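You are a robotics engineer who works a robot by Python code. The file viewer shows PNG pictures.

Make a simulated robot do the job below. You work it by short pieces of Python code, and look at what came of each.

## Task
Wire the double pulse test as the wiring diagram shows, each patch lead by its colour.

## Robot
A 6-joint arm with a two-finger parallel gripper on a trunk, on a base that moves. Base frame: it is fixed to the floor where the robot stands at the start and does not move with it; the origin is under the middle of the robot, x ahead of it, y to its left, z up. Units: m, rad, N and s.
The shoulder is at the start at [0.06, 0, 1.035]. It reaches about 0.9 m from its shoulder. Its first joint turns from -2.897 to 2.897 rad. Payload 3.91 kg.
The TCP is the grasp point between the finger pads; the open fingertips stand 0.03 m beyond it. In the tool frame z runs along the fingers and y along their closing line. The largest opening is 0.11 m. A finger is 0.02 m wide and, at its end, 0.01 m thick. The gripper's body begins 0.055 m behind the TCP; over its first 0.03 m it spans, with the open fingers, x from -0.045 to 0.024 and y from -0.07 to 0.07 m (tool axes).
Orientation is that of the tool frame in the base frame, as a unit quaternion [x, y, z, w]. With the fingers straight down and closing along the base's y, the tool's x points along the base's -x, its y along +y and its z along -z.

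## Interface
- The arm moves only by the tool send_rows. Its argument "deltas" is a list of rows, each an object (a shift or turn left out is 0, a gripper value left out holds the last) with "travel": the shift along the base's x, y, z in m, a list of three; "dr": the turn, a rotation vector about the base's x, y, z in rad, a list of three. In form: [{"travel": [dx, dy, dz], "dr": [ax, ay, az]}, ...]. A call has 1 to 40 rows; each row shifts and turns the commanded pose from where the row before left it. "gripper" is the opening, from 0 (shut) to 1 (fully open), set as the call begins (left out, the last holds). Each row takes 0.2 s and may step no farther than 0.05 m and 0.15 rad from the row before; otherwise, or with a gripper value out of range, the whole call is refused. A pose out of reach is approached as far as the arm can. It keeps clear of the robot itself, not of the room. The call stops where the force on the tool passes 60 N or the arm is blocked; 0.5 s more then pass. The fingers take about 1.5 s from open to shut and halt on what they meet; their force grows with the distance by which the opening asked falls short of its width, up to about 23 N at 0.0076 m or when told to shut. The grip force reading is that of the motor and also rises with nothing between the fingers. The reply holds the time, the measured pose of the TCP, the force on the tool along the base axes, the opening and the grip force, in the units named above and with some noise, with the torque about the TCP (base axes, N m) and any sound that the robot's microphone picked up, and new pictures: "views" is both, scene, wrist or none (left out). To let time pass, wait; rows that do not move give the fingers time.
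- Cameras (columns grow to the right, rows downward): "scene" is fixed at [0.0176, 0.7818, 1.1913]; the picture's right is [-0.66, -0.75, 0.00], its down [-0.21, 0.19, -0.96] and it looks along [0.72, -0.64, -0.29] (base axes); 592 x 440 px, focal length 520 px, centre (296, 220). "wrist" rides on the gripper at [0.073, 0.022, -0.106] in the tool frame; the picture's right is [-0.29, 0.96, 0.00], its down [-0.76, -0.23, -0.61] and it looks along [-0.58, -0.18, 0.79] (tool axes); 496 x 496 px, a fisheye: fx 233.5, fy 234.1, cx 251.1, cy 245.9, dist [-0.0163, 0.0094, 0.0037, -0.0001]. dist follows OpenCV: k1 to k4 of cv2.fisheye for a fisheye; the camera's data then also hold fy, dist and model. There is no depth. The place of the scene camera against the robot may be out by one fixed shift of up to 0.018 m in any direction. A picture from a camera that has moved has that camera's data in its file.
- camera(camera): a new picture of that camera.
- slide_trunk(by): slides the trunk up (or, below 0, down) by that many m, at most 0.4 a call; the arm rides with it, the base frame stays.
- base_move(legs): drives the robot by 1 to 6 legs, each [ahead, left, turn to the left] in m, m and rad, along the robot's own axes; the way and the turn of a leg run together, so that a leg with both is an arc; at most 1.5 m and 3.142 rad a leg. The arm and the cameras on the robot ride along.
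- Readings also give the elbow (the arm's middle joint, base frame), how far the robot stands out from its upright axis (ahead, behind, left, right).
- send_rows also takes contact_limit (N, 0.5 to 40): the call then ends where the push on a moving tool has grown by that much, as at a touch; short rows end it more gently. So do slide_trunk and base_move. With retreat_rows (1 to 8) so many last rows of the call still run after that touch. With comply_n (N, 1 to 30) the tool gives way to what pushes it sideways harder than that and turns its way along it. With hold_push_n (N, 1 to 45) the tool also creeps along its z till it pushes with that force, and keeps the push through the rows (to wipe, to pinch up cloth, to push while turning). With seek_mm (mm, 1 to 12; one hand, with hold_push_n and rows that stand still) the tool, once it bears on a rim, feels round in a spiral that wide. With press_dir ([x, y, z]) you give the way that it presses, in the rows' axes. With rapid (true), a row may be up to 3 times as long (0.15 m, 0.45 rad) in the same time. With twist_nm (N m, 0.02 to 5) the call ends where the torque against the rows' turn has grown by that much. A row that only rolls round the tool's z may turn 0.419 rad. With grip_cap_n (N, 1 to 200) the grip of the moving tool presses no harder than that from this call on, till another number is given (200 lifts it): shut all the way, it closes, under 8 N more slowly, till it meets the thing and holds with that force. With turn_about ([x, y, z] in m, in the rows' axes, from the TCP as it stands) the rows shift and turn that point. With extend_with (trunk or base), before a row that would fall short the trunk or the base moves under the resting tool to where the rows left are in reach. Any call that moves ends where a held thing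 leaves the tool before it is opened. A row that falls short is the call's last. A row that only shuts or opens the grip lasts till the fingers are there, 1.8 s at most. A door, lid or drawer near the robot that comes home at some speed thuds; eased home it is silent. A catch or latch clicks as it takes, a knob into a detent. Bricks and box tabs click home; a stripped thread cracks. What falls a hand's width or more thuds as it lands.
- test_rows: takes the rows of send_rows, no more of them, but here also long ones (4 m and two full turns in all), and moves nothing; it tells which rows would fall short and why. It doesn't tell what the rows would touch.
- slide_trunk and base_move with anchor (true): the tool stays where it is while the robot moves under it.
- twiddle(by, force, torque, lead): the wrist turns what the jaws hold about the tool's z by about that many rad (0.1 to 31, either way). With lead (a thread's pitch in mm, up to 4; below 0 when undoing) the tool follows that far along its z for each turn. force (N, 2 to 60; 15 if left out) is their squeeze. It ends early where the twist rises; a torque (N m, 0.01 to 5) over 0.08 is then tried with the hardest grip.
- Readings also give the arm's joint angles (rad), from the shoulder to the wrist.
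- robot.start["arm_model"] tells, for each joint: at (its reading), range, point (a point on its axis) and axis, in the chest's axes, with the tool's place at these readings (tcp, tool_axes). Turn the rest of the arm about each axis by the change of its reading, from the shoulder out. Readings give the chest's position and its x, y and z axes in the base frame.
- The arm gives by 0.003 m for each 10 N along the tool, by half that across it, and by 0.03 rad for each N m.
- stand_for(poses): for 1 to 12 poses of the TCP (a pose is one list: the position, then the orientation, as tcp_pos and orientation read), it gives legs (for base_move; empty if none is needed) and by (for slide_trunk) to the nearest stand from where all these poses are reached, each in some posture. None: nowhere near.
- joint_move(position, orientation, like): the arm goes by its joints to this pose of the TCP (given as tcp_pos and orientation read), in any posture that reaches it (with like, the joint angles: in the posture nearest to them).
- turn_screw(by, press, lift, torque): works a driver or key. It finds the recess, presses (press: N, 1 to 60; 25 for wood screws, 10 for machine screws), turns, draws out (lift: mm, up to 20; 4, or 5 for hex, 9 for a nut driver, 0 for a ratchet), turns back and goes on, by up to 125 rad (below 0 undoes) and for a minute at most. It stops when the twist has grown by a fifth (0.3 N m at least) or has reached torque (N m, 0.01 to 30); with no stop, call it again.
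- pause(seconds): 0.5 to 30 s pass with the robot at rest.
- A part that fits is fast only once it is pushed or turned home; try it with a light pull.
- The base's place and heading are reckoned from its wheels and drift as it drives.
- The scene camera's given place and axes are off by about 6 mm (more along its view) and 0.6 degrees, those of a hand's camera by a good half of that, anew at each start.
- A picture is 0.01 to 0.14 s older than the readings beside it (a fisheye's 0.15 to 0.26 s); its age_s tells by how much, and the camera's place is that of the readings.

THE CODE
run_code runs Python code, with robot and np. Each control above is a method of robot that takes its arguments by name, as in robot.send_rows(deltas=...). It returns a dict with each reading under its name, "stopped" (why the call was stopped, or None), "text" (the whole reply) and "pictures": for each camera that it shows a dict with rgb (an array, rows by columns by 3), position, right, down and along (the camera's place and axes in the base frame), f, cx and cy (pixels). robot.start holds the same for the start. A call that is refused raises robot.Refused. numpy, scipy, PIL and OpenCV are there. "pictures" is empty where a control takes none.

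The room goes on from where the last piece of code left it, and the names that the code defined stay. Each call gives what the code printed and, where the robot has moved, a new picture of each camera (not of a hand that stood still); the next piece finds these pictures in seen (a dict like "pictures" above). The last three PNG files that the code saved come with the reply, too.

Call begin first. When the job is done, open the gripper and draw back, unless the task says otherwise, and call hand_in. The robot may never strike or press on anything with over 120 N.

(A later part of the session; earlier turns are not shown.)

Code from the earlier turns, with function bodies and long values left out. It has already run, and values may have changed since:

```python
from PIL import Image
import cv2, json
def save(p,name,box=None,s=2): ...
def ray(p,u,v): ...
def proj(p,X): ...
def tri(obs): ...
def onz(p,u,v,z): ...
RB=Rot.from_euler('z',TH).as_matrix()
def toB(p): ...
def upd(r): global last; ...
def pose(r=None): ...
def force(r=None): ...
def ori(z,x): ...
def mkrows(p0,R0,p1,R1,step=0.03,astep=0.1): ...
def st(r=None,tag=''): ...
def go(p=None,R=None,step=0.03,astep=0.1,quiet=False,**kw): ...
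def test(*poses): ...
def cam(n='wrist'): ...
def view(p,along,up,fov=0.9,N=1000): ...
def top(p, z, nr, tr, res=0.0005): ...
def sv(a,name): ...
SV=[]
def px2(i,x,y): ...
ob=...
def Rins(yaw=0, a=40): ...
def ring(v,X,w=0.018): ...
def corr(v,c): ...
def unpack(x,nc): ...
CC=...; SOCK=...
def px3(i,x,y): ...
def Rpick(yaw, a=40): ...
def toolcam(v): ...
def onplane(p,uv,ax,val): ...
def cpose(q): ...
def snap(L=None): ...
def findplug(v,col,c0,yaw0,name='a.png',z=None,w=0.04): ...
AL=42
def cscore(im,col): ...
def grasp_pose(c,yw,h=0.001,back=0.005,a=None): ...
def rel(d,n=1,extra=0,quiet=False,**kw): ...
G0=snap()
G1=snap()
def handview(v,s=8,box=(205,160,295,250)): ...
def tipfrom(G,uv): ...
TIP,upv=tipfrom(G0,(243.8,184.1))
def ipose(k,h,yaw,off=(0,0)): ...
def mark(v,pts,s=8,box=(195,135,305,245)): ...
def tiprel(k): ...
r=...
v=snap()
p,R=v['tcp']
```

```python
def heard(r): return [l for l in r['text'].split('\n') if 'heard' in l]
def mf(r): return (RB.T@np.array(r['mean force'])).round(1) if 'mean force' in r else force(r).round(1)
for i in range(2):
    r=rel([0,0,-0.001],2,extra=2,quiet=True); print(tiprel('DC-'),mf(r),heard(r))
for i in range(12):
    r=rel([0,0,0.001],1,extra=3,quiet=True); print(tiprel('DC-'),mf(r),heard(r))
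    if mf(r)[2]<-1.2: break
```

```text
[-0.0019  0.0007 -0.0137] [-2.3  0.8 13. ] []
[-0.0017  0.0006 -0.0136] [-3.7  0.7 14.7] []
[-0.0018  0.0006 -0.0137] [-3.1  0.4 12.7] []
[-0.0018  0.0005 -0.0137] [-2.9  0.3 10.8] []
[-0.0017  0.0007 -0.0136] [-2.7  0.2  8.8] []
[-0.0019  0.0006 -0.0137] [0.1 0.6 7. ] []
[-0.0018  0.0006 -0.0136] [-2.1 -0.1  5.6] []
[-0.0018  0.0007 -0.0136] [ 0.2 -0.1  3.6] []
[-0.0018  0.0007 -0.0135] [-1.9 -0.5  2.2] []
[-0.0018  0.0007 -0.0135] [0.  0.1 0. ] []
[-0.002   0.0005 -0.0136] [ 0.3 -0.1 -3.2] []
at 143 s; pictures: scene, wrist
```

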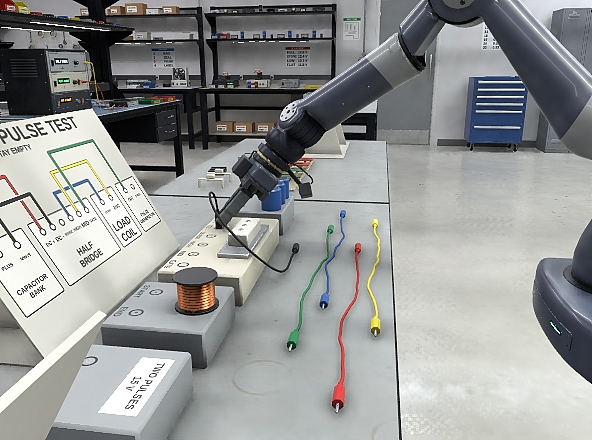

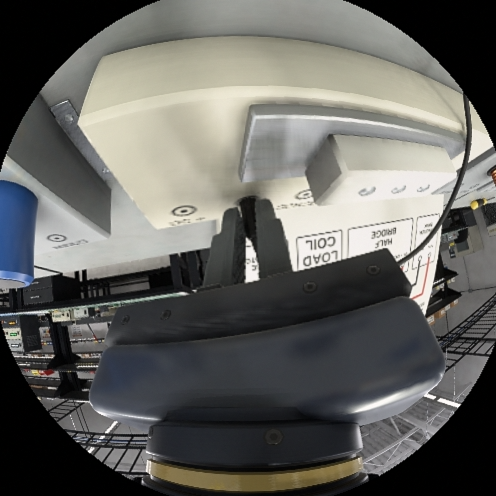

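```python
def release(op=0.22,back=0.06):
    rel([0,0,0],1,extra=2,gripper=op,quiet=True)
    p,R=pose(); rel(-R[:,2]*back,6,contact_limit=5)
rel([0,0,-0.0012],1,extra=1)
release()
rel([-0.04,0,0.03],3)
go([0.63,-0.31,0.98],Rpick(-np.pi/2,75),gripper=0.3)
v=snap(); c,yw=findplug(v,'black',[0.658,-0.352],-np.pi/2)
save(cam('scene'),'b.png',(130,130,400,340),5)
```

```text
p [ 0.7766 -0.326   0.924 ] z [ 0.629  0.224 -0.744] x [-0.699 -0.255 -0.668] F [-0.6 -0.1 -1.4] open 0.0109 gf 23.1 q [ 0.27  0.9   0.    1.24  0.87  0.54 -1.29] 
 p [ 0.7409 -0.3395  0.9693] z [ 0.628  0.225 -0.745] x [-0.7   -0.256 -0.667] F [-0.  -0.2  0. ] open 0.0241 gf 0.0 q [ 0.32  0.76  0.    1.35  0.84  0.6  -1.29] 
 p [ 0.7001 -0.3398  0.9994] z [ 0.628  0.225 -0.745] x [-0.7   -0.256 -0.667] F [ 0.3 -0.1  1. ] open 0.0241 gf 0.0 q [ 0.34  0.63  0.    1.47  0.84  0.62 -1.31] 
 p [ 0.6317 -0.3092  0.9808] z [-0.006 -0.26  -0.966] x [ 0.001 -0.966  0.26 ] F [ 0.2  0.5 -0.5] open 0.0329 gf 0.1 q [ 0.05  0.66  0.    1.32 -0.29  1.16 -1.53] 
black centre [ 0.6598 -0.3502] yaw deg -87.4 cost 186.2
at 153 s; pictures: scene, wrist, a.png, b.png
```

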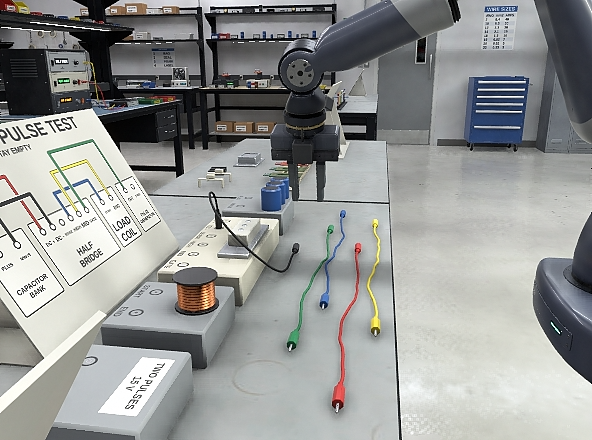

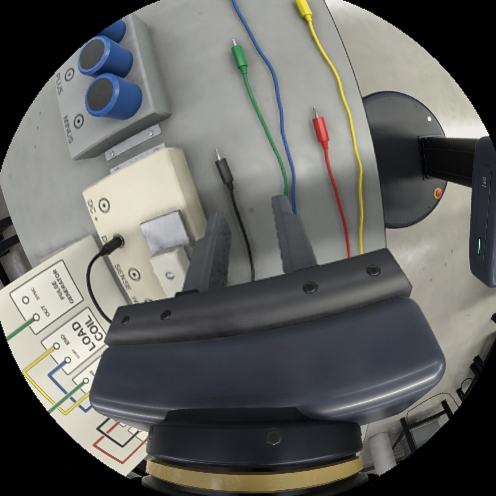

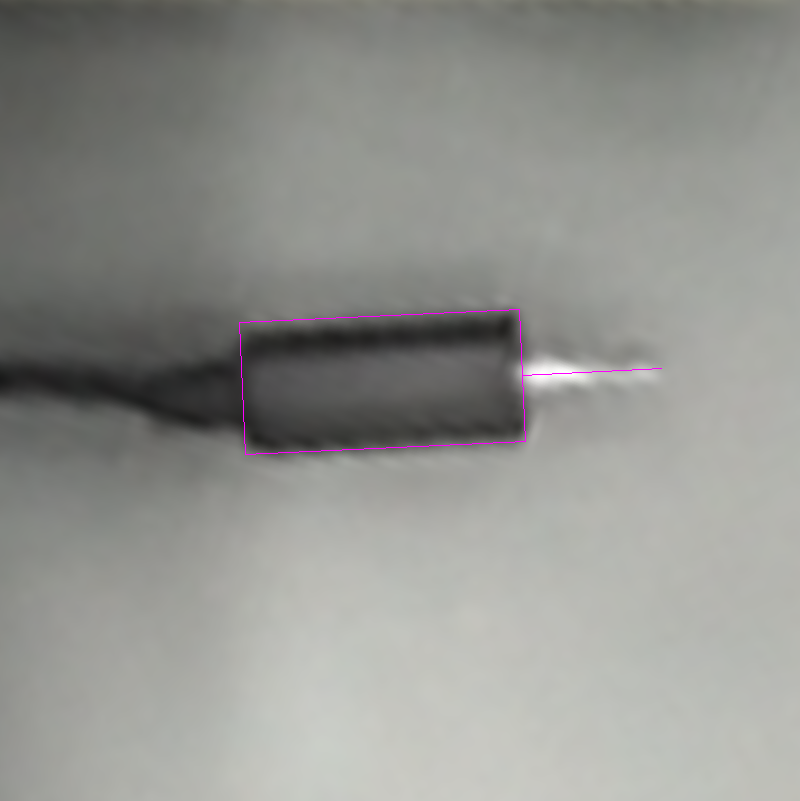

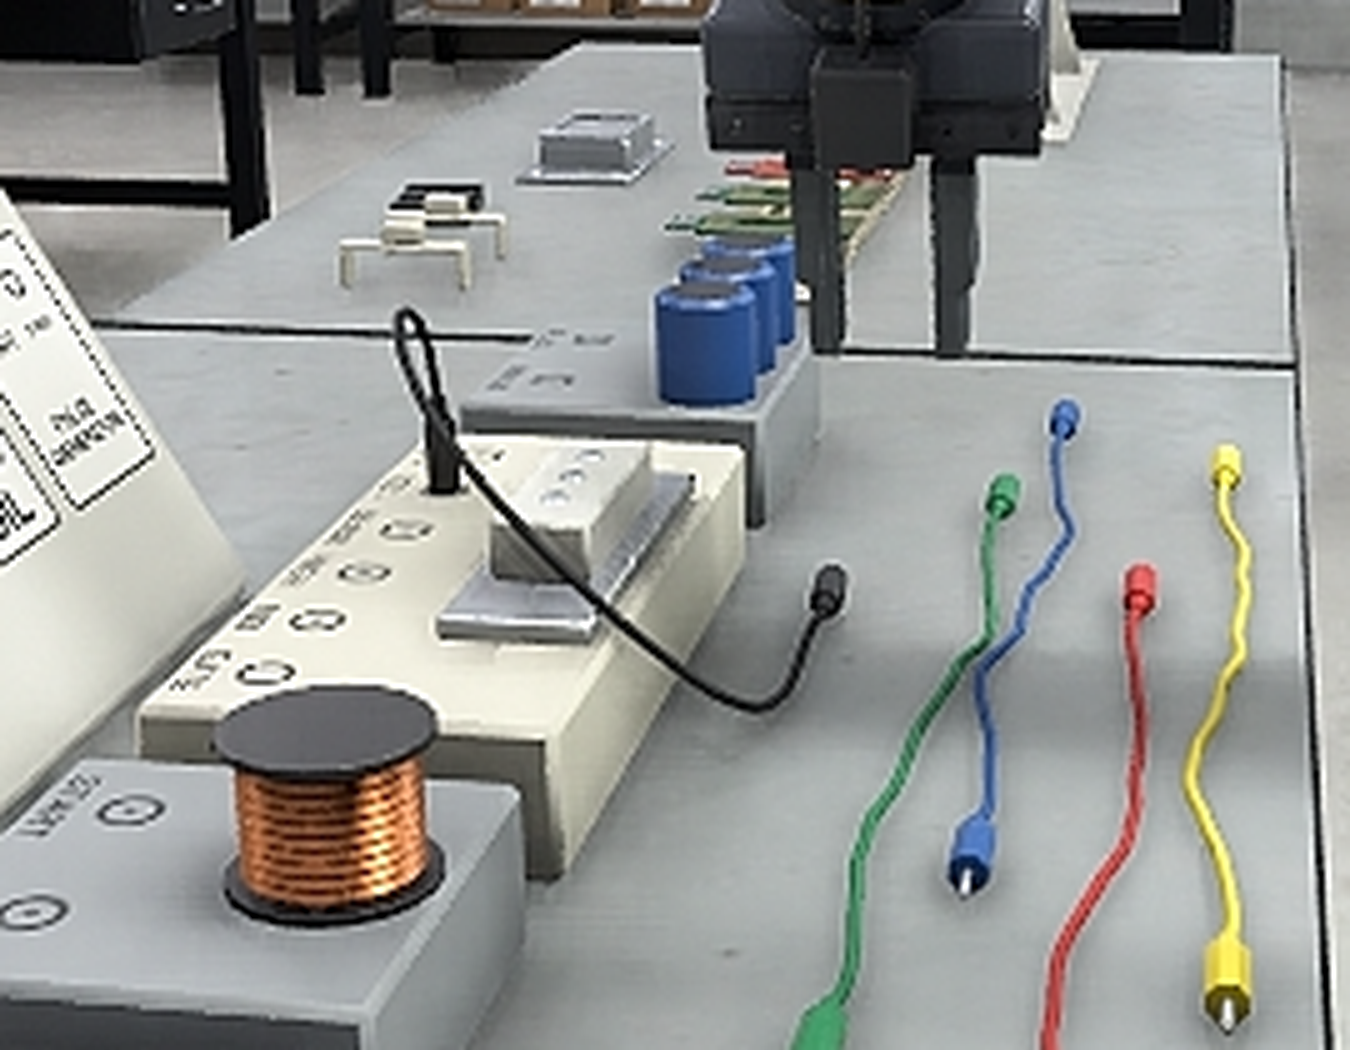

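```python
def relocate(c,yw,c2,yw2,a=85,lift=0.006,op=0.27):
    p,R=grasp_pose(c,yw,0.0015,0.01,a)
    go(p+[0,0,0.04],R,gripper=op); go(p+[0,0,0.008],R,step=0.008); go(p,R,step=0.002,contact_limit=4)
    rel([0,0,0],1,extra=2,gripper=0.0)
    p2,R2=grasp_pose(c2,yw2,0.0015,0.01,a)
    rel([0,0,lift],2); go(p2+[0,0,lift],R2,step=0.01); go(p2,R2,step=0.002,contact_limit=3)
    rel([0,0,0],1,extra=2,gripper=op); rel([0,0,0.05],4)
relocate(c,yw,[0.634,-0.36],np.radians(-84))
p,R=grasp_pose([0.634,-0.36],np.radians(-84),0.05)
go(p,R,gripper=0.3)
v=snap(); c,yw=findplug(v,'black',[0.634,-0.36],-np.pi/2)
save(cam('scene'),'b.png',(130,130,400,340),5)
```

```text
p [ 0.6588 -0.3481  0.9125] z [ 0.006 -0.08  -0.997] x [ 0.047 -0.996  0.08 ] F [ 0.   0.  -0.1] open 0.0299 gf 0.0 q [ 0.19  0.83  0.    1.23 -0.09  1.06 -1.78] 
 p [ 0.6588 -0.3477  0.8794] z [ 0.003 -0.09  -0.996] x [ 0.045 -0.995  0.09 ] F [ 0.1 -0.3  0.3] open 0.0299 gf 0.1 q [ 0.19  0.88  0.    1.25 -0.1   0.99 -1.76] 
 p [ 0.6608 -0.3472  0.8729] z [ 0.005 -0.089 -0.996] x [ 0.045 -0.995  0.089] F [-0.8 -0.3 -0.2] open 0.0299 gf 0.1 q [ 0.18  0.9   0.    1.24 -0.1   0.98 -1.76] 
 p [ 0.6607 -0.3472  0.8729] z [ 0.003 -0.09  -0.996] x [ 0.045 -0.995  0.09 ] F [-0.5 -0.5  0.7] open 0.0112 gf 22.9 q [ 0.18  0.9   0.    1.24 -0.1   0.98 -1.76] 
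 p [ 0.6605 -0.347   0.8779] z [ 0.003 -0.09  -0.996] x [ 0.045 -0.995  0.09 ] F [0.  0.  0.3] open 0.0112 gf 23.0 q [ 0.18  0.89  0.    1.24 -0.1   0.99 -1.76] 
 p [ 0.633  -0.3581  0.8795] z [ 0.016 -0.089 -0.996] x [ 0.105 -0.99   0.09 ] F [ 0.4 -0.5  0.3] open 0.0112 gf 23.2 q [ 0.22  0.83  0.    1.35 -0.1   0.93 -1.85] 
 p [ 0.634  -0.3564  0.8732] z [ 0.002 -0.079 -0.997] x [ 0.108 -0.991  0.078] F [0.1 0.4 0.3] open 0.0112 gf 23.0 q [ 0.22  0.85  0.    1.34 -0.1   0.93 -1.85] STOP:stopped in row 4: the force on the tool changed by as much as was asked; the commanded pose now lies on the row's line, as far along as the tool got
 p [ 0.6349 -0.3561  0.8737] z [ 0.011 -0.078 -0.997] x [ 0.108 -0.991  0.079] F [-0.4  0.  -0.4] open 0.0298 gf 0.0 q [ 0.22  0.85  0.    1.35 -0.09  0.92 -1.86] 
 p [ 0.633  -0.3559  0.9232] z [ 0.011 -0.078 -0.997] x [ 0.108 -0.991  0.079] F [ 0.5 -0.2 -0.6] open 0.0298 gf 0.0 q [ 0.22  0.76  0.    1.32 -0.09  1.03 -1.87] 
 p [ 0.6322 -0.3401  0.9161] z [ 0.076 -0.744 -0.664] x [ 0.065 -0.661  0.748] F [ 0.2 -0.  -0.3] open 0.0327 gf 0.1 q [-0.09  0.84  0.    1.46 -1.    1.09 -0.99] 
black centre [ 0.6296 -0.3611] yaw deg -86.0 cost 175.5
at 168 s; pictures: scene, wrist, a.png, b.png
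```

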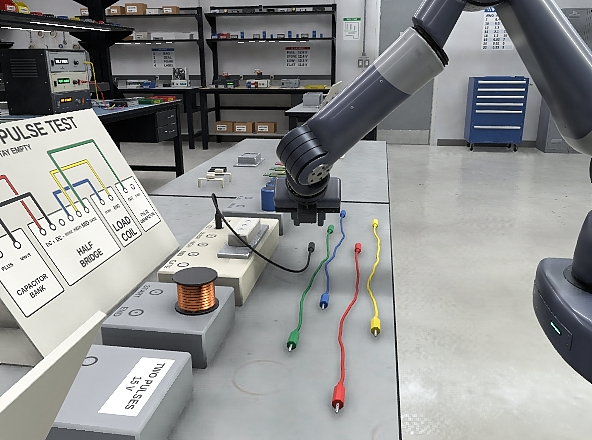

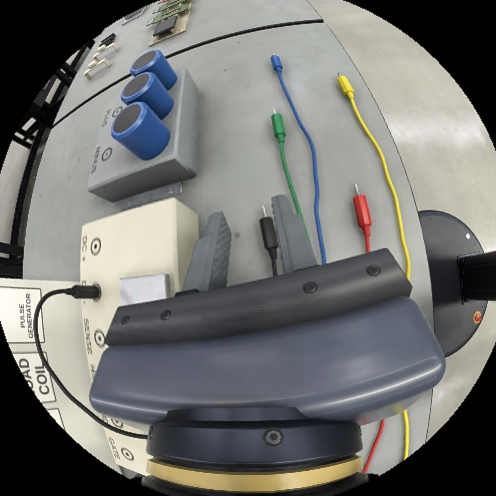

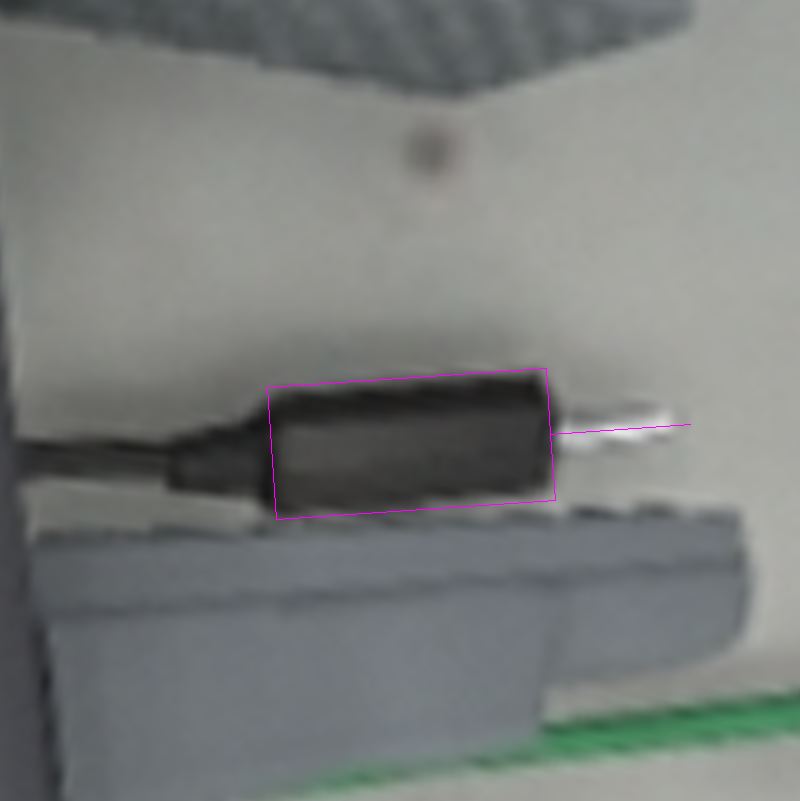

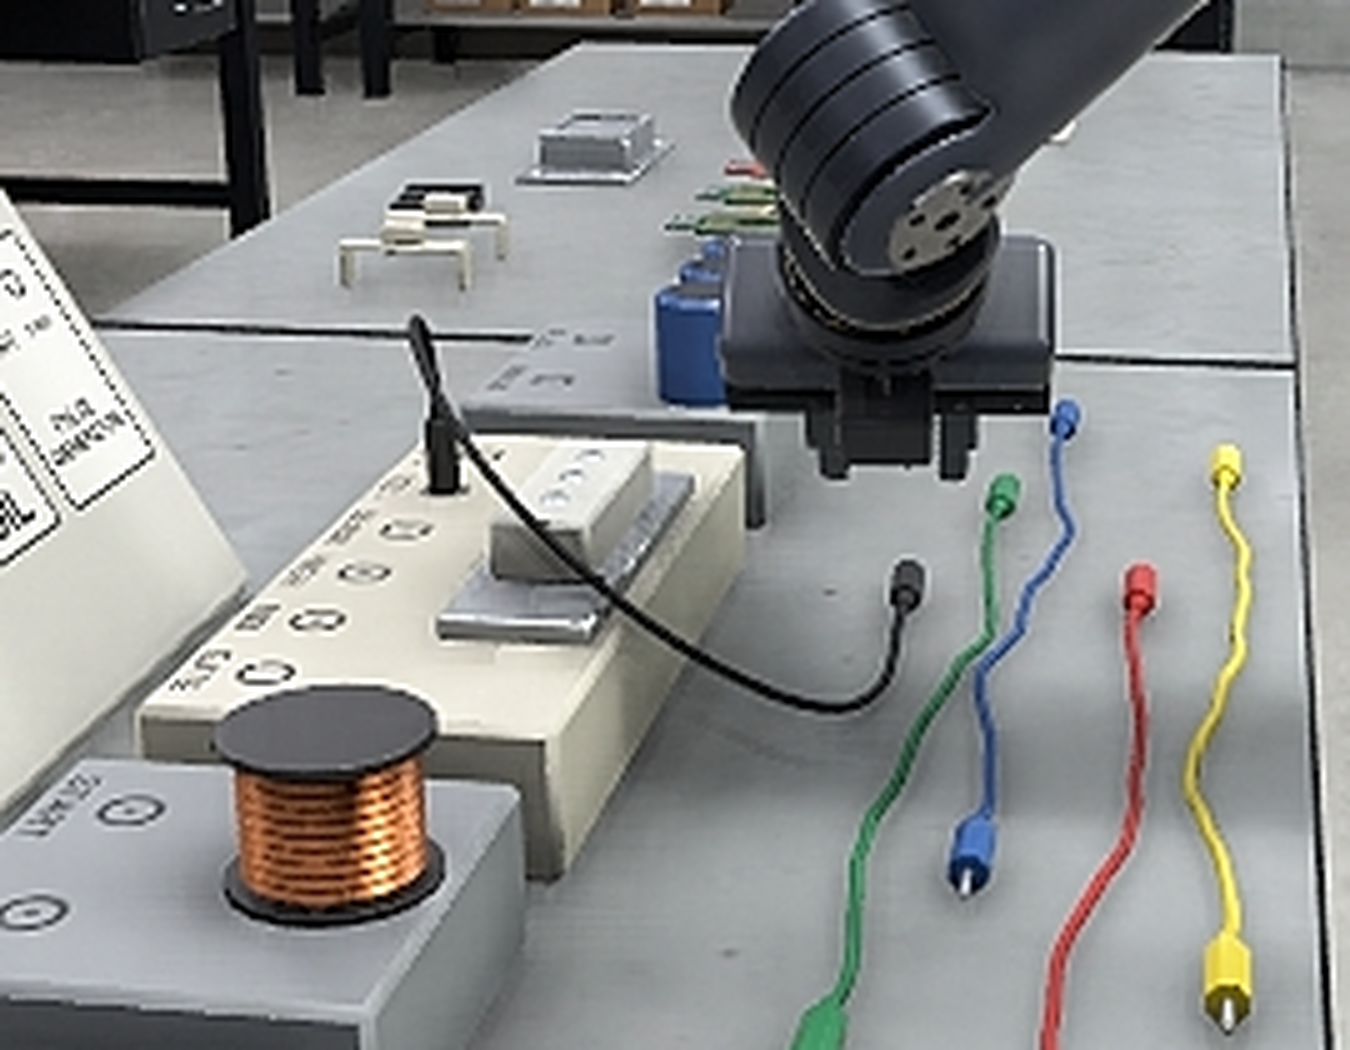

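```python
def pick(c,yw,op=0.25,back=0.005):
    global G0,G1
    p,R=grasp_pose(c,yw,0.022,back); go(p,R,gripper=op,quiet=True)
    p,R=grasp_pose(c,yw,0.005,back); r=go(p,R,step=0.004,contact_limit=4,quiet=True)
    if r['stopped']: return False
    r=rel([0,0,-0.008],11,contact_limit=2.5,quiet=True)
    p,R=pose(); A=p+R@np.array([-0.01,0,0.03]); print('corner',A)
    if A[2]>0.8425: return False
    rel([0,0,0.0003],1,quiet=True)
    rel([0,0,0],1,extra=3,gripper=0.0)
    G0=snap(); rel([0,0,0.035],5); G1=snap()
    a=handview(G0); b=handview(G1)
    sv(np.hstack([a,b]),'a.png'); return True
pick(c,yw)
```

```text
p [ 0.6274 -0.3395  0.8672] z [ 0.047 -0.742 -0.669] x [ 0.046 -0.667  0.744] F [ 0.3 -0.9  0. ] open 0.0272 gf 0.0 q [-0.09  0.94  0.    1.46 -1.02  1.06 -0.89] STOP:stopped in row 10: the force on the tool changed by as much as was asked; the commanded pose now lies on the row's line, as far along as the tool got
corner [ 0.6284 -0.3551  0.8397]
 p [ 0.6276 -0.3392  0.867 ] z [ 0.051 -0.743 -0.668] x [ 0.046 -0.666  0.745] F [ 2.3 -0.6  2.3] open 0.0108 gf 23.1 q [-0.09  0.94  0.    1.46 -1.02  1.06 -0.89] 
 p [ 0.627  -0.3401  0.9035] z [ 0.047 -0.741 -0.67 ] x [ 0.047 -0.669  0.742] F [0.5 0.3 0.3] open 0.0108 gf 23.0 q [-0.09  0.87  0.    1.46 -0.99  1.09 -0.96]
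at 177 s; pictures: scene, wrist, a.png
```

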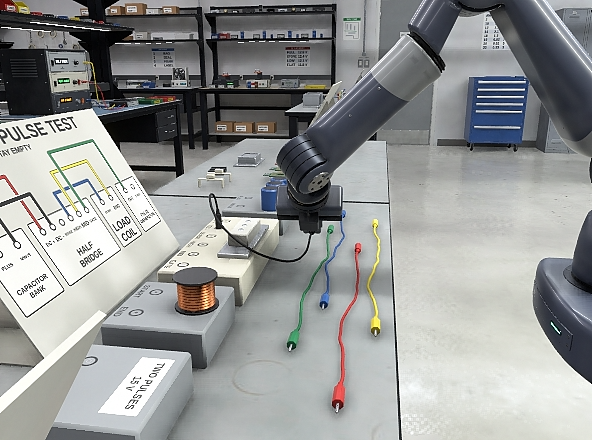

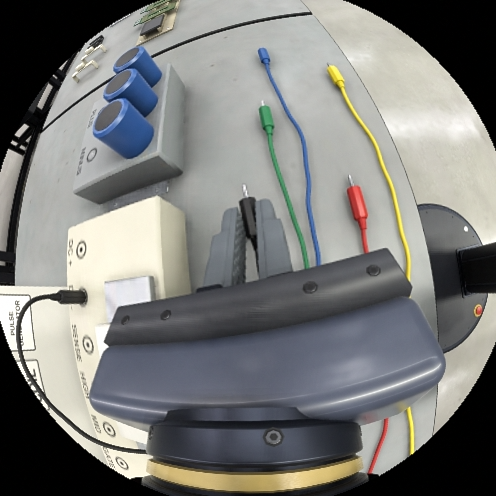

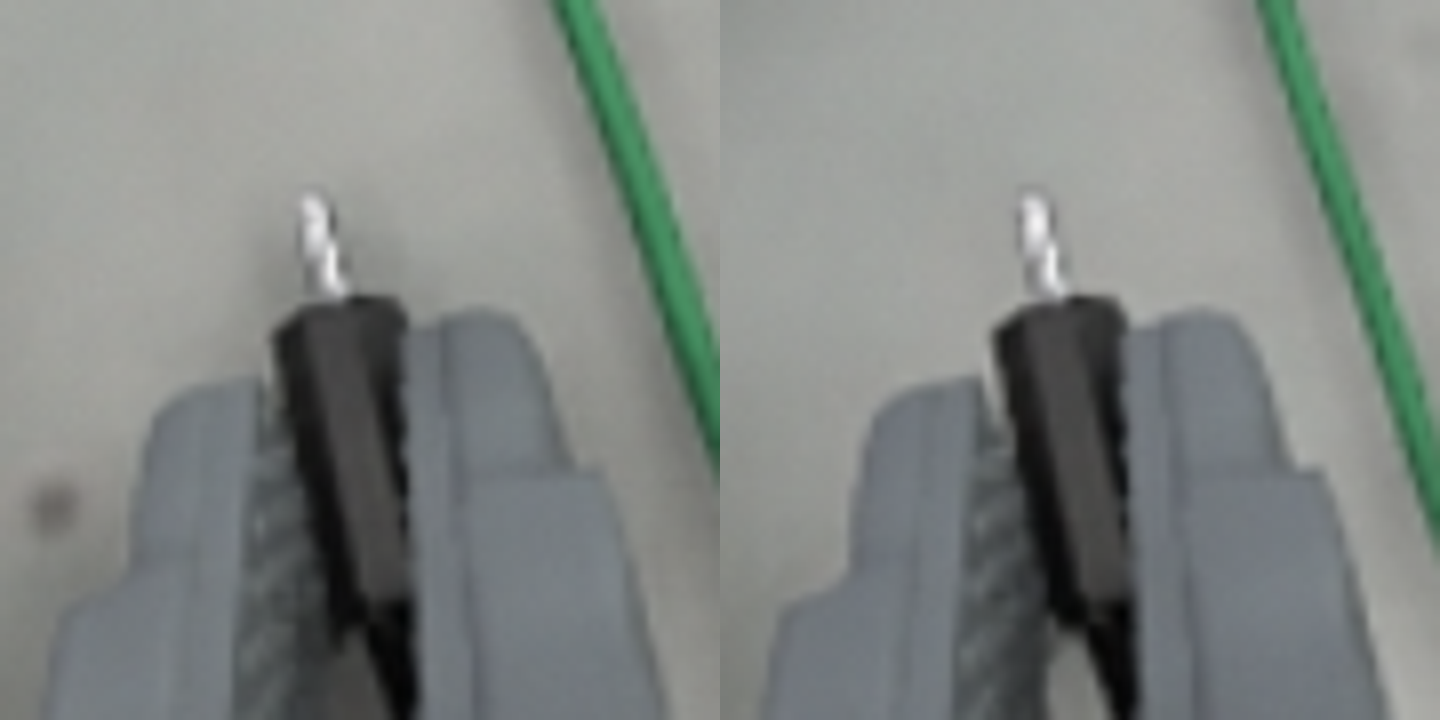

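```python
TIP,upv=tipfrom(G0,(243.4,183.1)); print(TIP,upv)
SVc=[corr(v,CC) for v in SV]
for k in ('coiltop','captop','screw'):
    print(k,*tri([(SVc[i],*px2(i,x,y)) for i,x,y in ob[k]]))
for x,y in [(306,1398),(440,1400),(575,1400),(306,1342),(306,1455)]: print('cap',onz(SVc[4],*px2(4,x,y),0.935))
for x,y in [(1197,273),(1197,425),(1122,349),(1274,349)]: print('coil',onz(SVc[1],*px2(1,x,y),0.932))
for x,y in [(478,836),(712,838),(712,918),(478,918)]: print('block',onz(SVc[2],*px2(2,x,y),0.92))
```

```text
[0.0169 0.0001 0.0496] [ 0.7442  0.0028 -0.668 ]
coiltop [ 0.7323 -0.0056  0.9302] [0.0006 0.0006]
captop [ 0.7271 -0.4621  0.9339] [0.0002 0.0002]
screw [ 0.7308 -0.2498  0.9192] [0.0002 0.0002]
cap [ 0.7271 -0.4624  0.935 ]
cap [ 0.7263 -0.5101  0.935 ]
cap [ 0.7262 -0.5579  0.935 ]
cap [ 0.747  -0.4624  0.935 ]
cap [ 0.7068 -0.4624  0.935 ]
coil [ 0.7591 -0.0057  0.932 ]
coil [ 0.7039 -0.0056  0.932 ]
coil [0.7315 0.0216 0.932 ]
coil [ 0.7314 -0.0335  0.932 ]
block [ 0.7463 -0.2042  0.92  ]
block [ 0.7453 -0.2953  0.92  ]
block [ 0.7141 -0.2952  0.92  ]
block [ 0.7142 -0.2041  0.92  ]
at 177 s; pictures: none, as the robot has not moved
```

```python
def boxpts(x,y,z,s=0.002):
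    g=[np.linspace(a,b,max(2,int((b-a)/s)+1)) for a,b in (x,y,z)]
    return np.stack(np.meshgrid(*g),-1).reshape(-1,3)
def handpts(op):
    L=[]
    for sg in (1,-1):
        L.append(boxpts((-.01,.01),(op/2,op/2+.01),(0,.03))*[1,sg,1]); L.append(boxpts((-.0125,.0125),(op/2,op/2+.015),(-.055,0.0))*[1,sg,1])
    L.append(boxpts((-.025,.025),(-.06,.06),(-.11,-.055),.005)); L.append(boxpts((.06,.11),(0,.05),(-.145,-.10),.005))
    return np.vstack(L)
def dcyl(P,c,r,z): 
    a=np.hypot(P[:,0]-c[0],P[:,1]-c[1])-r; b=P[:,2]-z
    return np.where((a>0)&(b>0),np.hypot(a,b),np.maximum(a,b)).min()
def dbox(P,n,t,z):
    d=np.stack([np.maximum(n[0]-P[:,0],P[:,0]-n[1]),np.maximum(t[0]-P[:,1],P[:,1]-t[1]),P[:,2]-z],1)
    return np.where(d.max(1)>0,np.linalg.norm(np.maximum(d,0),axis=1),d.max(1)).min()
def clear(k,yaw,plugs=(),op=0.024):
    p,R=ipose(k,-0.0145,yaw); P=handpts(op)@R.T+p
    o={'coil':dcyl(P,(0.7315,-0.0057),0.028,0.932),'cap':min(dcyl(P,(0.7265,t_),0.0205,0.936) for t_ in (-.4624,-.51,-.558)),'block':dbox(P,(.713,.747),(-.296,-.204),.921)}
    for q in plugs:
        if q!=k: o[q]=dcyl(P,SOCK[q],0.0065,0.94)
    m=min(o,key=o.get); return f'{m}:{o[m]*1e3:.0f}'
allp=[k for k in SOCK if k not in('SYNC','SENSE')]
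for k in allp: print(k,[f'{y}>{clear(k,y,allp)}' for y in (-0.9,-0.6,-0.3,0,0.3,0.6,0.9)])
```

```text
OUT ['-0.9>END:85', '-0.6>END:82', '-0.3>coil:78', '0>coil:54', '0.3>coil:37', '0.6>END:28', '0.9>coil:6']
END ['-0.9>OUT:11', '-0.6>coil:8', '-0.3>coil:-2', '0>coil:-1', '0.3>coil:2', '0.6>coil:0', '0.9>coil:-3']
START ['-0.9>coil:-3', '-0.6>coil:1', '-0.3>coil:2', '0>coil:-2', '0.3>coil:-2', '0.6>coil:9', '0.9>GATE:8']
GATE ['-0.9>coil:-4', '-0.6>coil:7', '-0.3>MID:16', '0>MID:15', '0.3>MID:10', '0.6>MID:4', '0.9>MID:-5']
MID ['-0.9>coil:-7', '-0.6>GATE:4', '-0.3>GATE:10', '0>block:13', '0.3>HIGH:10', '0.6>HIGH:4', '0.9>HIGH:-5']
HIGH ['-0.9>MID:-5', '-0.6>MID:5', '-0.3>block:8', '0>block:12', '0.3>block:8', '0.6>block:6', '0.9>block:8']
DC- ['-0.9>HIGH:8', '-0.6>block:16', '-0.3>block:16', '0>block:12', '0.3>DC+:10', '0.6>DC+:4', '0.9>DC+:-5']
DC+ ['-0.9>DC-:-5', '-0.6>DC-:5', '-0.3>DC-:11', '0>DC-:16', '0.3>cap:12', '0.6>DC-:19', '0.9>MINUS:10']
MINUS ['-0.9>cap:0', '-0.6>cap:-1', '-0.3>cap:2', '0>cap:1', '0.3>cap:-2', '0.6>cap:3', '0.9>cap:2']
PLUS ['-0.9>cap:3', '-0.6>cap:2', '-0.3>cap:-2', '0>cap:1', '0.3>cap:1', '0.6>cap:-2', '0.9>cap:1']
at 177 s; pictures: none, as the robot has not moved
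```

```python
def nomtip(a,back=0.004):
    a=np.radians(a); d=np.array([np.sin(a),0,np.cos(a)]); u=np.array([np.cos(a),0,-np.sin(a)])
    return np.array([-.01,0,.03])+u*0.006+d*(0.028+back)
print(nomtip(42,0.005))
TIPs=TIP.copy()
for AL in (35,32):
    TIP=nomtip(AL); print(AL)
    for k in allp: print(k,[f'{y}>{clear(k,y,allp,0.022)}' for y in (-0.9,-0.6,-0.3,0,0.3,0.6,0.9)])
AL=42;TIP=TIPs
```

```text
[0.0165 0.     0.0505]
35
OUT ['-0.9>END:87', '-0.6>END:83', '-0.3>coil:80', '0>coil:58', '0.3>coil:44', '0.6>END:31', '0.9>coil:15']
END ['-0.9>coil:18', '-0.6>coil:9', '-0.3>coil:1', '0>coil:2', '0.3>coil:7', '0.6>coil:6', '0.9>coil:1']
START ['-0.9>coil:1', '-0.6>coil:6', '-0.3>coil:6', '0>coil:2', '0.3>coil:1', '0.6>coil:10', '0.9>GATE:17']
GATE ['-0.9>coil:13', '-0.6>coil:19', '-0.3>MID:17', '0>MID:15', '0.3>MID:11', '0.6>MID:5', '0.9>MID:-4']
MID ['-0.9>GATE:-4', '-0.6>GATE:5', '-0.3>GATE:11', '0>GATE:15', '0.3>HIGH:11', '0.6>HIGH:5', '0.9>HIGH:-4']
HIGH ['-0.9>MID:-4', '-0.6>MID:6', '-0.3>MID:11', '0>MID:16', '0.3>block:12', '0.6>block:10', '0.9>block:11']
DC- ['-0.9>block:16', '-0.6>DC+:20', '-0.3>DC+:18', '0>DC+:15', '0.3>DC+:11', '0.6>DC+:5', '0.9>DC+:-4']
DC+ ['-0.9>DC-:-4', '-0.6>DC-:6', '-0.3>DC-:11', '0>DC-:16', '0.3>DC-:18', '0.6>DC-:20', '0.9>cap:17']
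MINUS ['-0.9>cap:4', '-0.6>cap:3', '-0.3>cap:8', '0>cap:7', '0.3>cap:2', '0.6>cap:6', '0.9>cap:8']
PLUS ['-0.9>cap:9', '-0.6>cap:5', '-0.3>cap:2', '0>cap:7', '0.3>cap:7', '0.6>cap:3', '0.9>cap:4']
32
OUT ['-0.9>END:87', '-0.6>END:83', '-0.3>coil:80', '0>coil:59', '0.3>coil:48', '0.6>END:33', '0.9>coil:23']
END ['-0.9>coil:18', '-0.6>coil:9', '-0.3>coil:3', '0>coil:5', '0.3>coil:9', '0.6>coil:8', '0.9>coil:3']
START ['-0.9>coil:3', '-0.6>coil:8', '-0.3>coil:9', '0>coil:4', '0.3>coil:3', '0.6>coil:10', '0.9>coil:18']
GATE ['-0.9>START:21', '-0.6>MID:19', '-0.3>MID:17', '0>MID:15', '0.3>MID:11', '0.6>MID:5', '0.9>MID:-4']
MID ['-0.9>GATE:-4', '-0.6>GATE:5', '-0.3>GATE:11', '0>GATE:15', '0.3>HIGH:11', '0.6>HIGH:5', '0.9>HIGH:-4']
HIGH ['-0.9>MID:-4', '-0.6>MID:6', '-0.3>MID:11', '0>MID:15', '0.3>block:14', '0.6>block:12', '0.9>block:12']
DC- ['-0.9>block:18', '-0.6>DC+:20', '-0.3>DC+:18', '0>DC+:15', '0.3>DC+:11', '0.6>DC+:5', '0.9>DC+:-4']
DC+ ['-0.9>DC-:-4', '-0.6>DC-:6', '-0.3>DC-:11', '0>DC-:15', '0.3>DC-:18', '0.6>DC-:20', '0.9>cap:23']
MINUS ['-0.9>cap:5', '-0.6>cap:6', '-0.3>cap:11', '0>cap:10', '0.3>cap:5', '0.6>cap:7', '0.9>cap:11']
PLUS ['-0.9>cap:11', '-0.6>cap:6', '-0.3>cap:5', '0>cap:10', '0.3>cap:10', '0.6>cap:5', '0.9>cap:5']
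at 177 s; pictures: none, as the robot has not moved
```

```python
rel([0,0,-0.028],4); rel([0,0,-0.009],10,contact_limit=2.5)
rel([0,0,0.0005],1); rel([0,0,0],1,extra=2,gripper=0.25); rel([0,0,0.03],3)
AL=35
go(*grasp_pose(c,yw,0.035,0.004))
v=snap(); c,yw=findplug(v,'black',c,yw,'b.png')
```

```text
p [ 0.6275 -0.3407  0.8747] z [ 0.047 -0.741 -0.67 ] x [ 0.047 -0.669  0.742] F [ 0.4 -0.1 -1.2] open 0.0108 gf 23.4 q [-0.08  0.93  0.    1.46 -1.02  1.06 -0.9 ] 
 p [ 0.6269 -0.3399  0.8676] z [ 0.047 -0.741 -0.67 ] x [ 0.047 -0.669  0.742] F [-0.2 -1.1  0.1] open 0.0108 gf 22.8 q [-0.09  0.94  0.    1.46 -1.02  1.06 -0.89] STOP:stopped in row 10: the force on the tool changed by as much as was asked; the commanded pose now lies on the row's line, as far along as the tool got
 p [ 0.6269 -0.3399  0.8677] z [ 0.047 -0.741 -0.67 ] x [ 0.047 -0.669  0.742] F [ 0.2 -0.3  0.1] open 0.0108 gf 22.8 q [-0.09  0.94  0.    1.46 -1.02  1.06 -0.89] 
 p [ 0.6275 -0.3402  0.8689] z [ 0.047 -0.741 -0.67 ] x [ 0.047 -0.669  0.742] F [-0.3 -0.4 -0.6] open 0.0272 gf 0.1 q [-0.09  0.94  0.    1.46 -1.02  1.06 -0.89] 
 p [ 0.6274 -0.3393  0.8978] z [ 0.051 -0.741 -0.669] x [ 0.049 -0.667  0.743] F [0.4 0.5 0.4] open 0.0272 gf 0.1 q [-0.09  0.88  0.    1.46 -0.99  1.09 -0.95] 
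 p [ 0.6286 -0.3405  0.9002] z [ 0.058 -0.815 -0.577] x [ 0.037 -0.576  0.817] F [ 0.2 -1.  -0.4] open 0.0272 gf 0.1 q [-0.12  0.91  0.    1.46 -1.09  1.16 -0.85] 
black centre [ 0.6292 -0.3624] yaw deg -86.4 cost 191.8
at 185 s; pictures: scene, wrist, b.png
```

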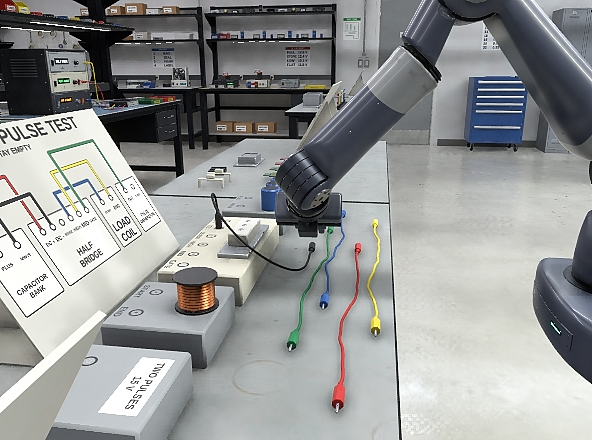

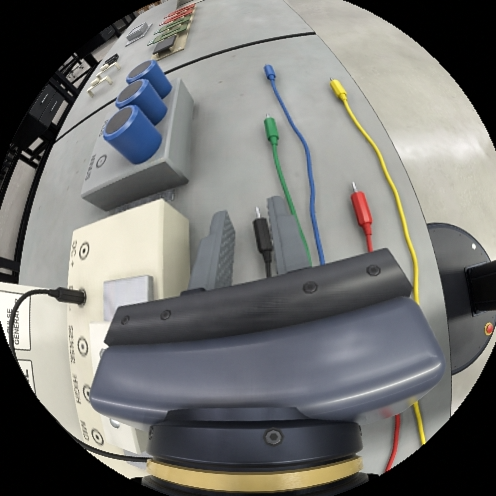

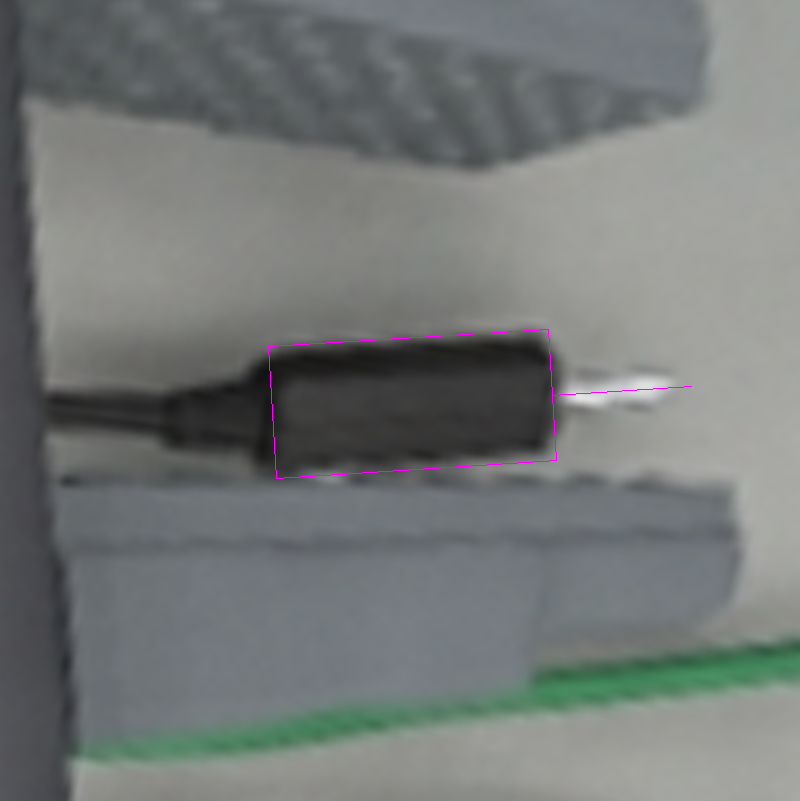

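```python
pick(c,yw,back=0.0035)
```

```text
p [ 0.6287 -0.341   0.867 ] z [ 0.051 -0.817 -0.575] x [ 0.044 -0.573  0.818] F [-0.2  0.3  0.2] open 0.0272 gf 0.0 q [-0.12  0.99  0.    1.44 -1.12  1.14 -0.8 ] STOP:stopped in row 10: the force on the tool changed by as much as was asked; the commanded pose now lies on the row's line, as far along as the tool got
corner [ 0.6298 -0.3597  0.8416]
 p [ 0.6286 -0.3406  0.8675] z [ 0.053 -0.815 -0.577] x [ 0.046 -0.575  0.817] F [-0.1 -0.6  0.2] open 0.0113 gf 22.9 q [-0.12  0.99  0.    1.44 -1.12  1.14 -0.8 ] 
 p [ 0.6288 -0.3421  0.8995] z [ 0.052 -0.815 -0.577] x [ 0.045 -0.576  0.817] F [ 0.1 -0.1  0.7] open 0.0113 gf 23.5 q [-0.12  0.92  0.    1.45 -1.09  1.17 -0.87]
at 193 s; pictures: scene, wrist, a.png
```

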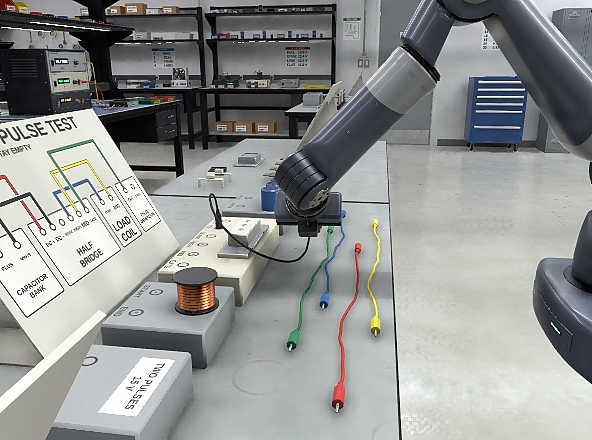

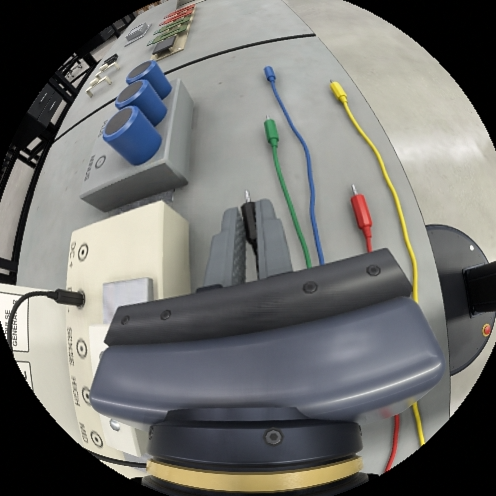

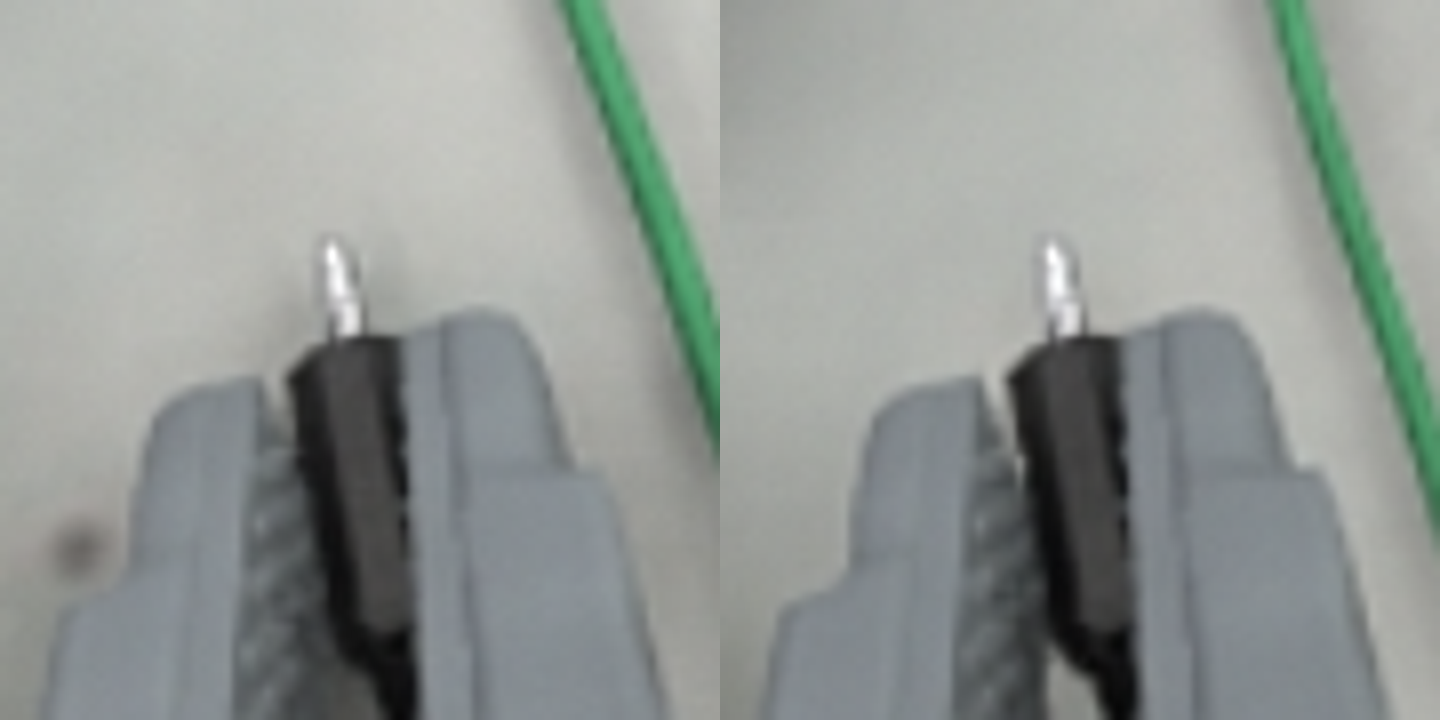

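```python
def px(x,y): return (x/8+205-0.5,y/8+160-0.5)
TIP,upv=tipfrom(G0,px(329,233)); print(TIP,upv,nomtip(35,0.0035), [clear('MINUS',y,allp,0.022) for y in (-0.35,-0.25,-0.15,0)])
def look(k,box=None):
    v=snap(); p,R=v['tcp']; print('tip-socket',p+R@TIP-SOCK[k]); o=ring(v,SOCK[k],0.015); print('ring',o[1],o[2]-SOCK[k])
    s=cam('scene'); u=proj(s,SOCK[k]).round().astype(int)
    b=Image.fromarray(s['rgb']).crop((u[0]-55,u[1]-80,u[0]+55,u[1]+30)).resize((880,880),Image.BICUBIC)
    sv(np.hstack([mark(v,[(p+R@TIP,(255,0,0)),(SOCK[k],(0,255,0))]),np.array(b)]),'a.png'); return v
p,R=pose()
go([0.63,-0.38,1.0],R,step=0.02)
go([0.68,-0.45,1.04],Rins(-0.2,AL),step=0.02)
go(*ipose('MINUS',0.06,-0.2),step=0.015)
go(*ipose('MINUS',0.035,-0.2),step=0.01)
look('MINUS');
```

```text
[0.0114 0.     0.0515] [ 0.8167  0.0081 -0.577 ] [0.013  0.     0.0524] ['cap:5', 'cap:7', 'cap:7', 'cap:5']
 p [ 0.6296 -0.3785  1.0012] z [ 0.052 -0.814 -0.579] x [ 0.045 -0.577  0.816] F [ 0.5 -0.2 -0.1] open 0.0113 gf 23.2 q [-0.04  0.72  0.    1.43 -1.05  1.22 -1.11] 
 p [ 0.6822 -0.451   1.0403] z [ 0.559 -0.114 -0.821] x [-0.803  0.173 -0.571] F [ 0.   0.2 -0.8] open 0.0113 gf 23.0 q [ 0.43  0.58  0.    1.36  0.24  0.63 -0.39] 
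 p [ 0.7758 -0.4717  0.9993] z [ 0.563 -0.112 -0.819] x [-0.803  0.16  -0.574] F [0.  0.  0.8] open 0.0113 gf 23.4 q [ 0.39  0.87  0.    1.    0.19  0.68 -0.32] 
 p [ 0.7765 -0.471   0.9728] z [ 0.563 -0.112 -0.819] x [-0.803  0.16  -0.574] F [ 0.3  0.3 -0.3] open 0.0113 gf 23.2 q [ 0.39  0.9   0.    1.02  0.21  0.63 -0.34] 
tip-socket [ 0.0003 -0.0001  0.0342]
ring 0.5600646 [ 0.0002 -0.0004  0.    ]
at 205 s; pictures: scene, wrist, a.png
```

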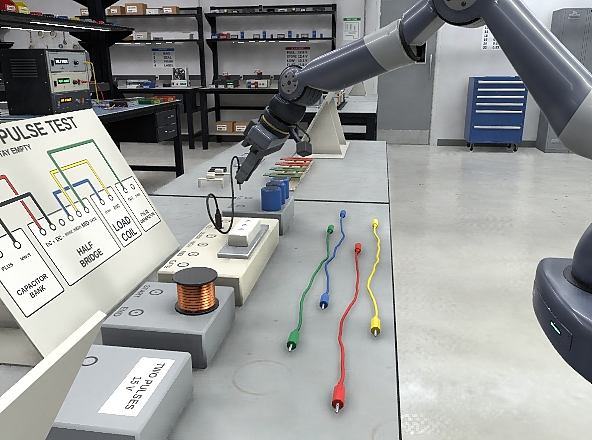

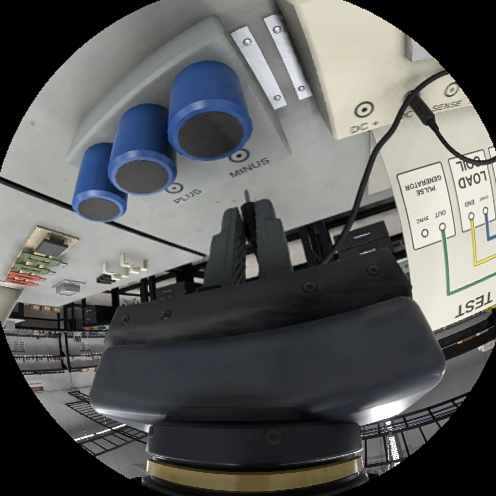

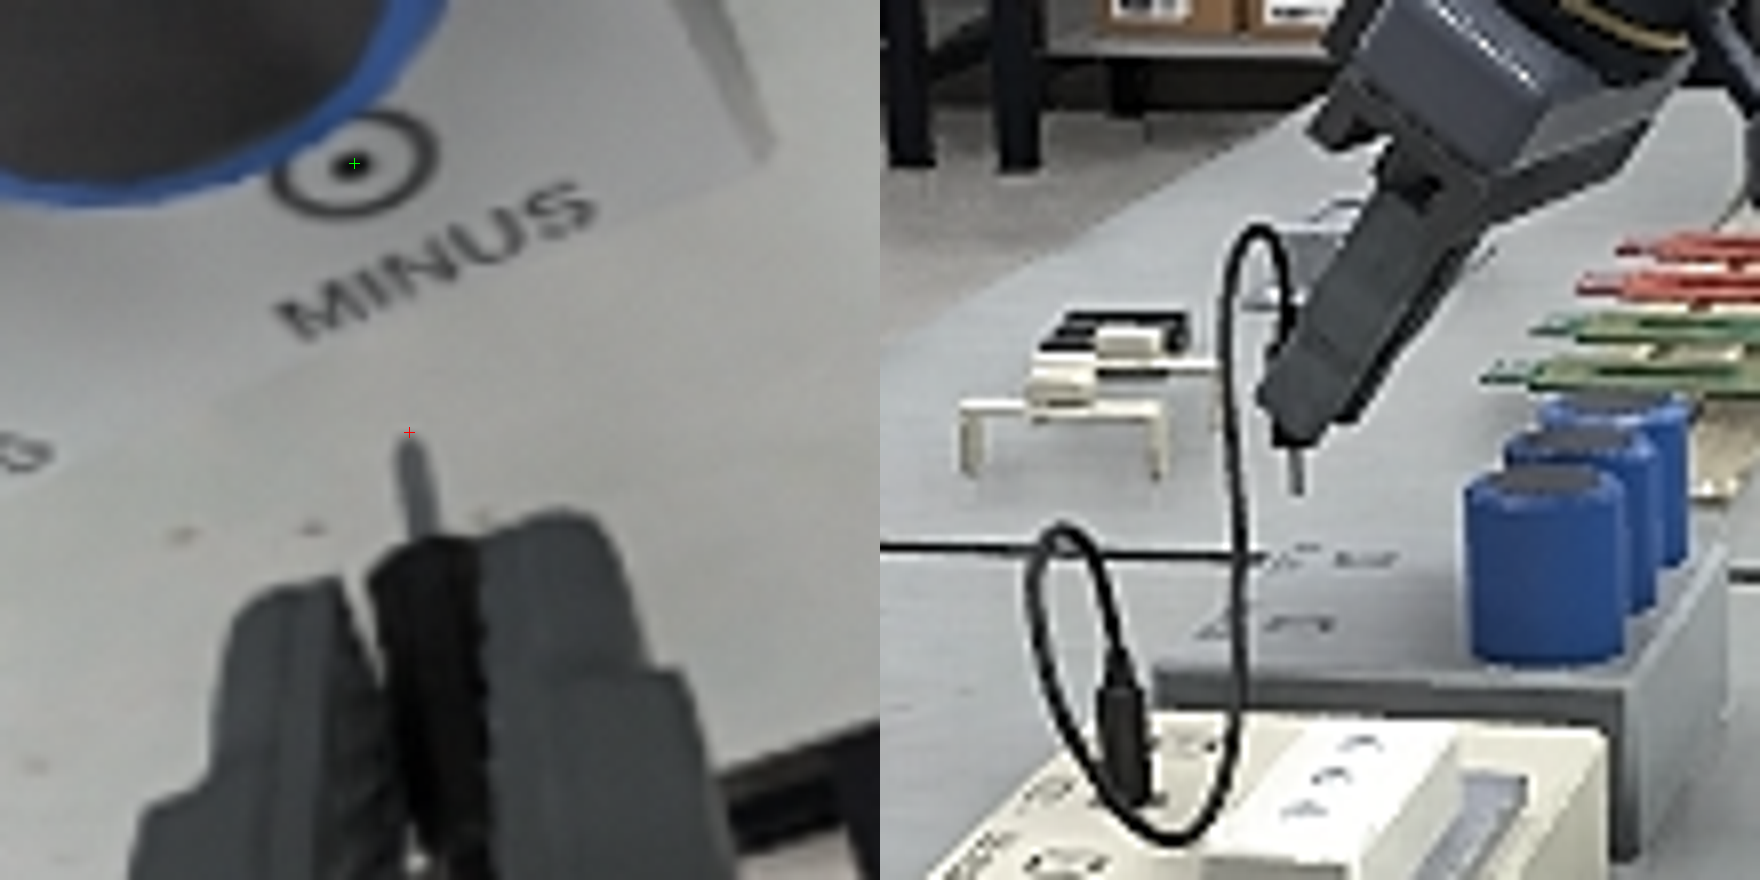

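```python
def enter(k,h0):
    rel([0,0,-(h0-0.003)],max(2,int(h0/0.004)),contact_limit=4,quiet=True); print(tiprel(k))
    for i in range(5):
        r=rel([0,0,-0.002],3,extra=0,contact_limit=4,quiet=True); print(tiprel(k),force().round(1),heard(r))
        if r['stopped'] or force()[2]>4.5: break
enter('MINUS',0.034); look('MINUS');
```

```text
[ 0.0008 -0.0002  0.0029]
[0.0016 0.0016 0.001 ] [ 1.2  0.2 -0.9] []
[ 0.0012  0.0005 -0.0011] [-0.5  0.7  0.3] []
[ 0.0002  0.0005 -0.002 ] [ 0.2 -0.3  0.4] []
[ 0.0017 -0.     -0.0044] [-0.2 -1.4  2.3] []
[ 0.001   0.0006 -0.0054] [-0.2 -1.9  3. ] []
tip-socket [ 0.0009  0.0003 -0.0054]
ring 0.24126638 [-0.004  -0.0038  0.    ]
at 212 s; pictures: scene, wrist, a.png
```

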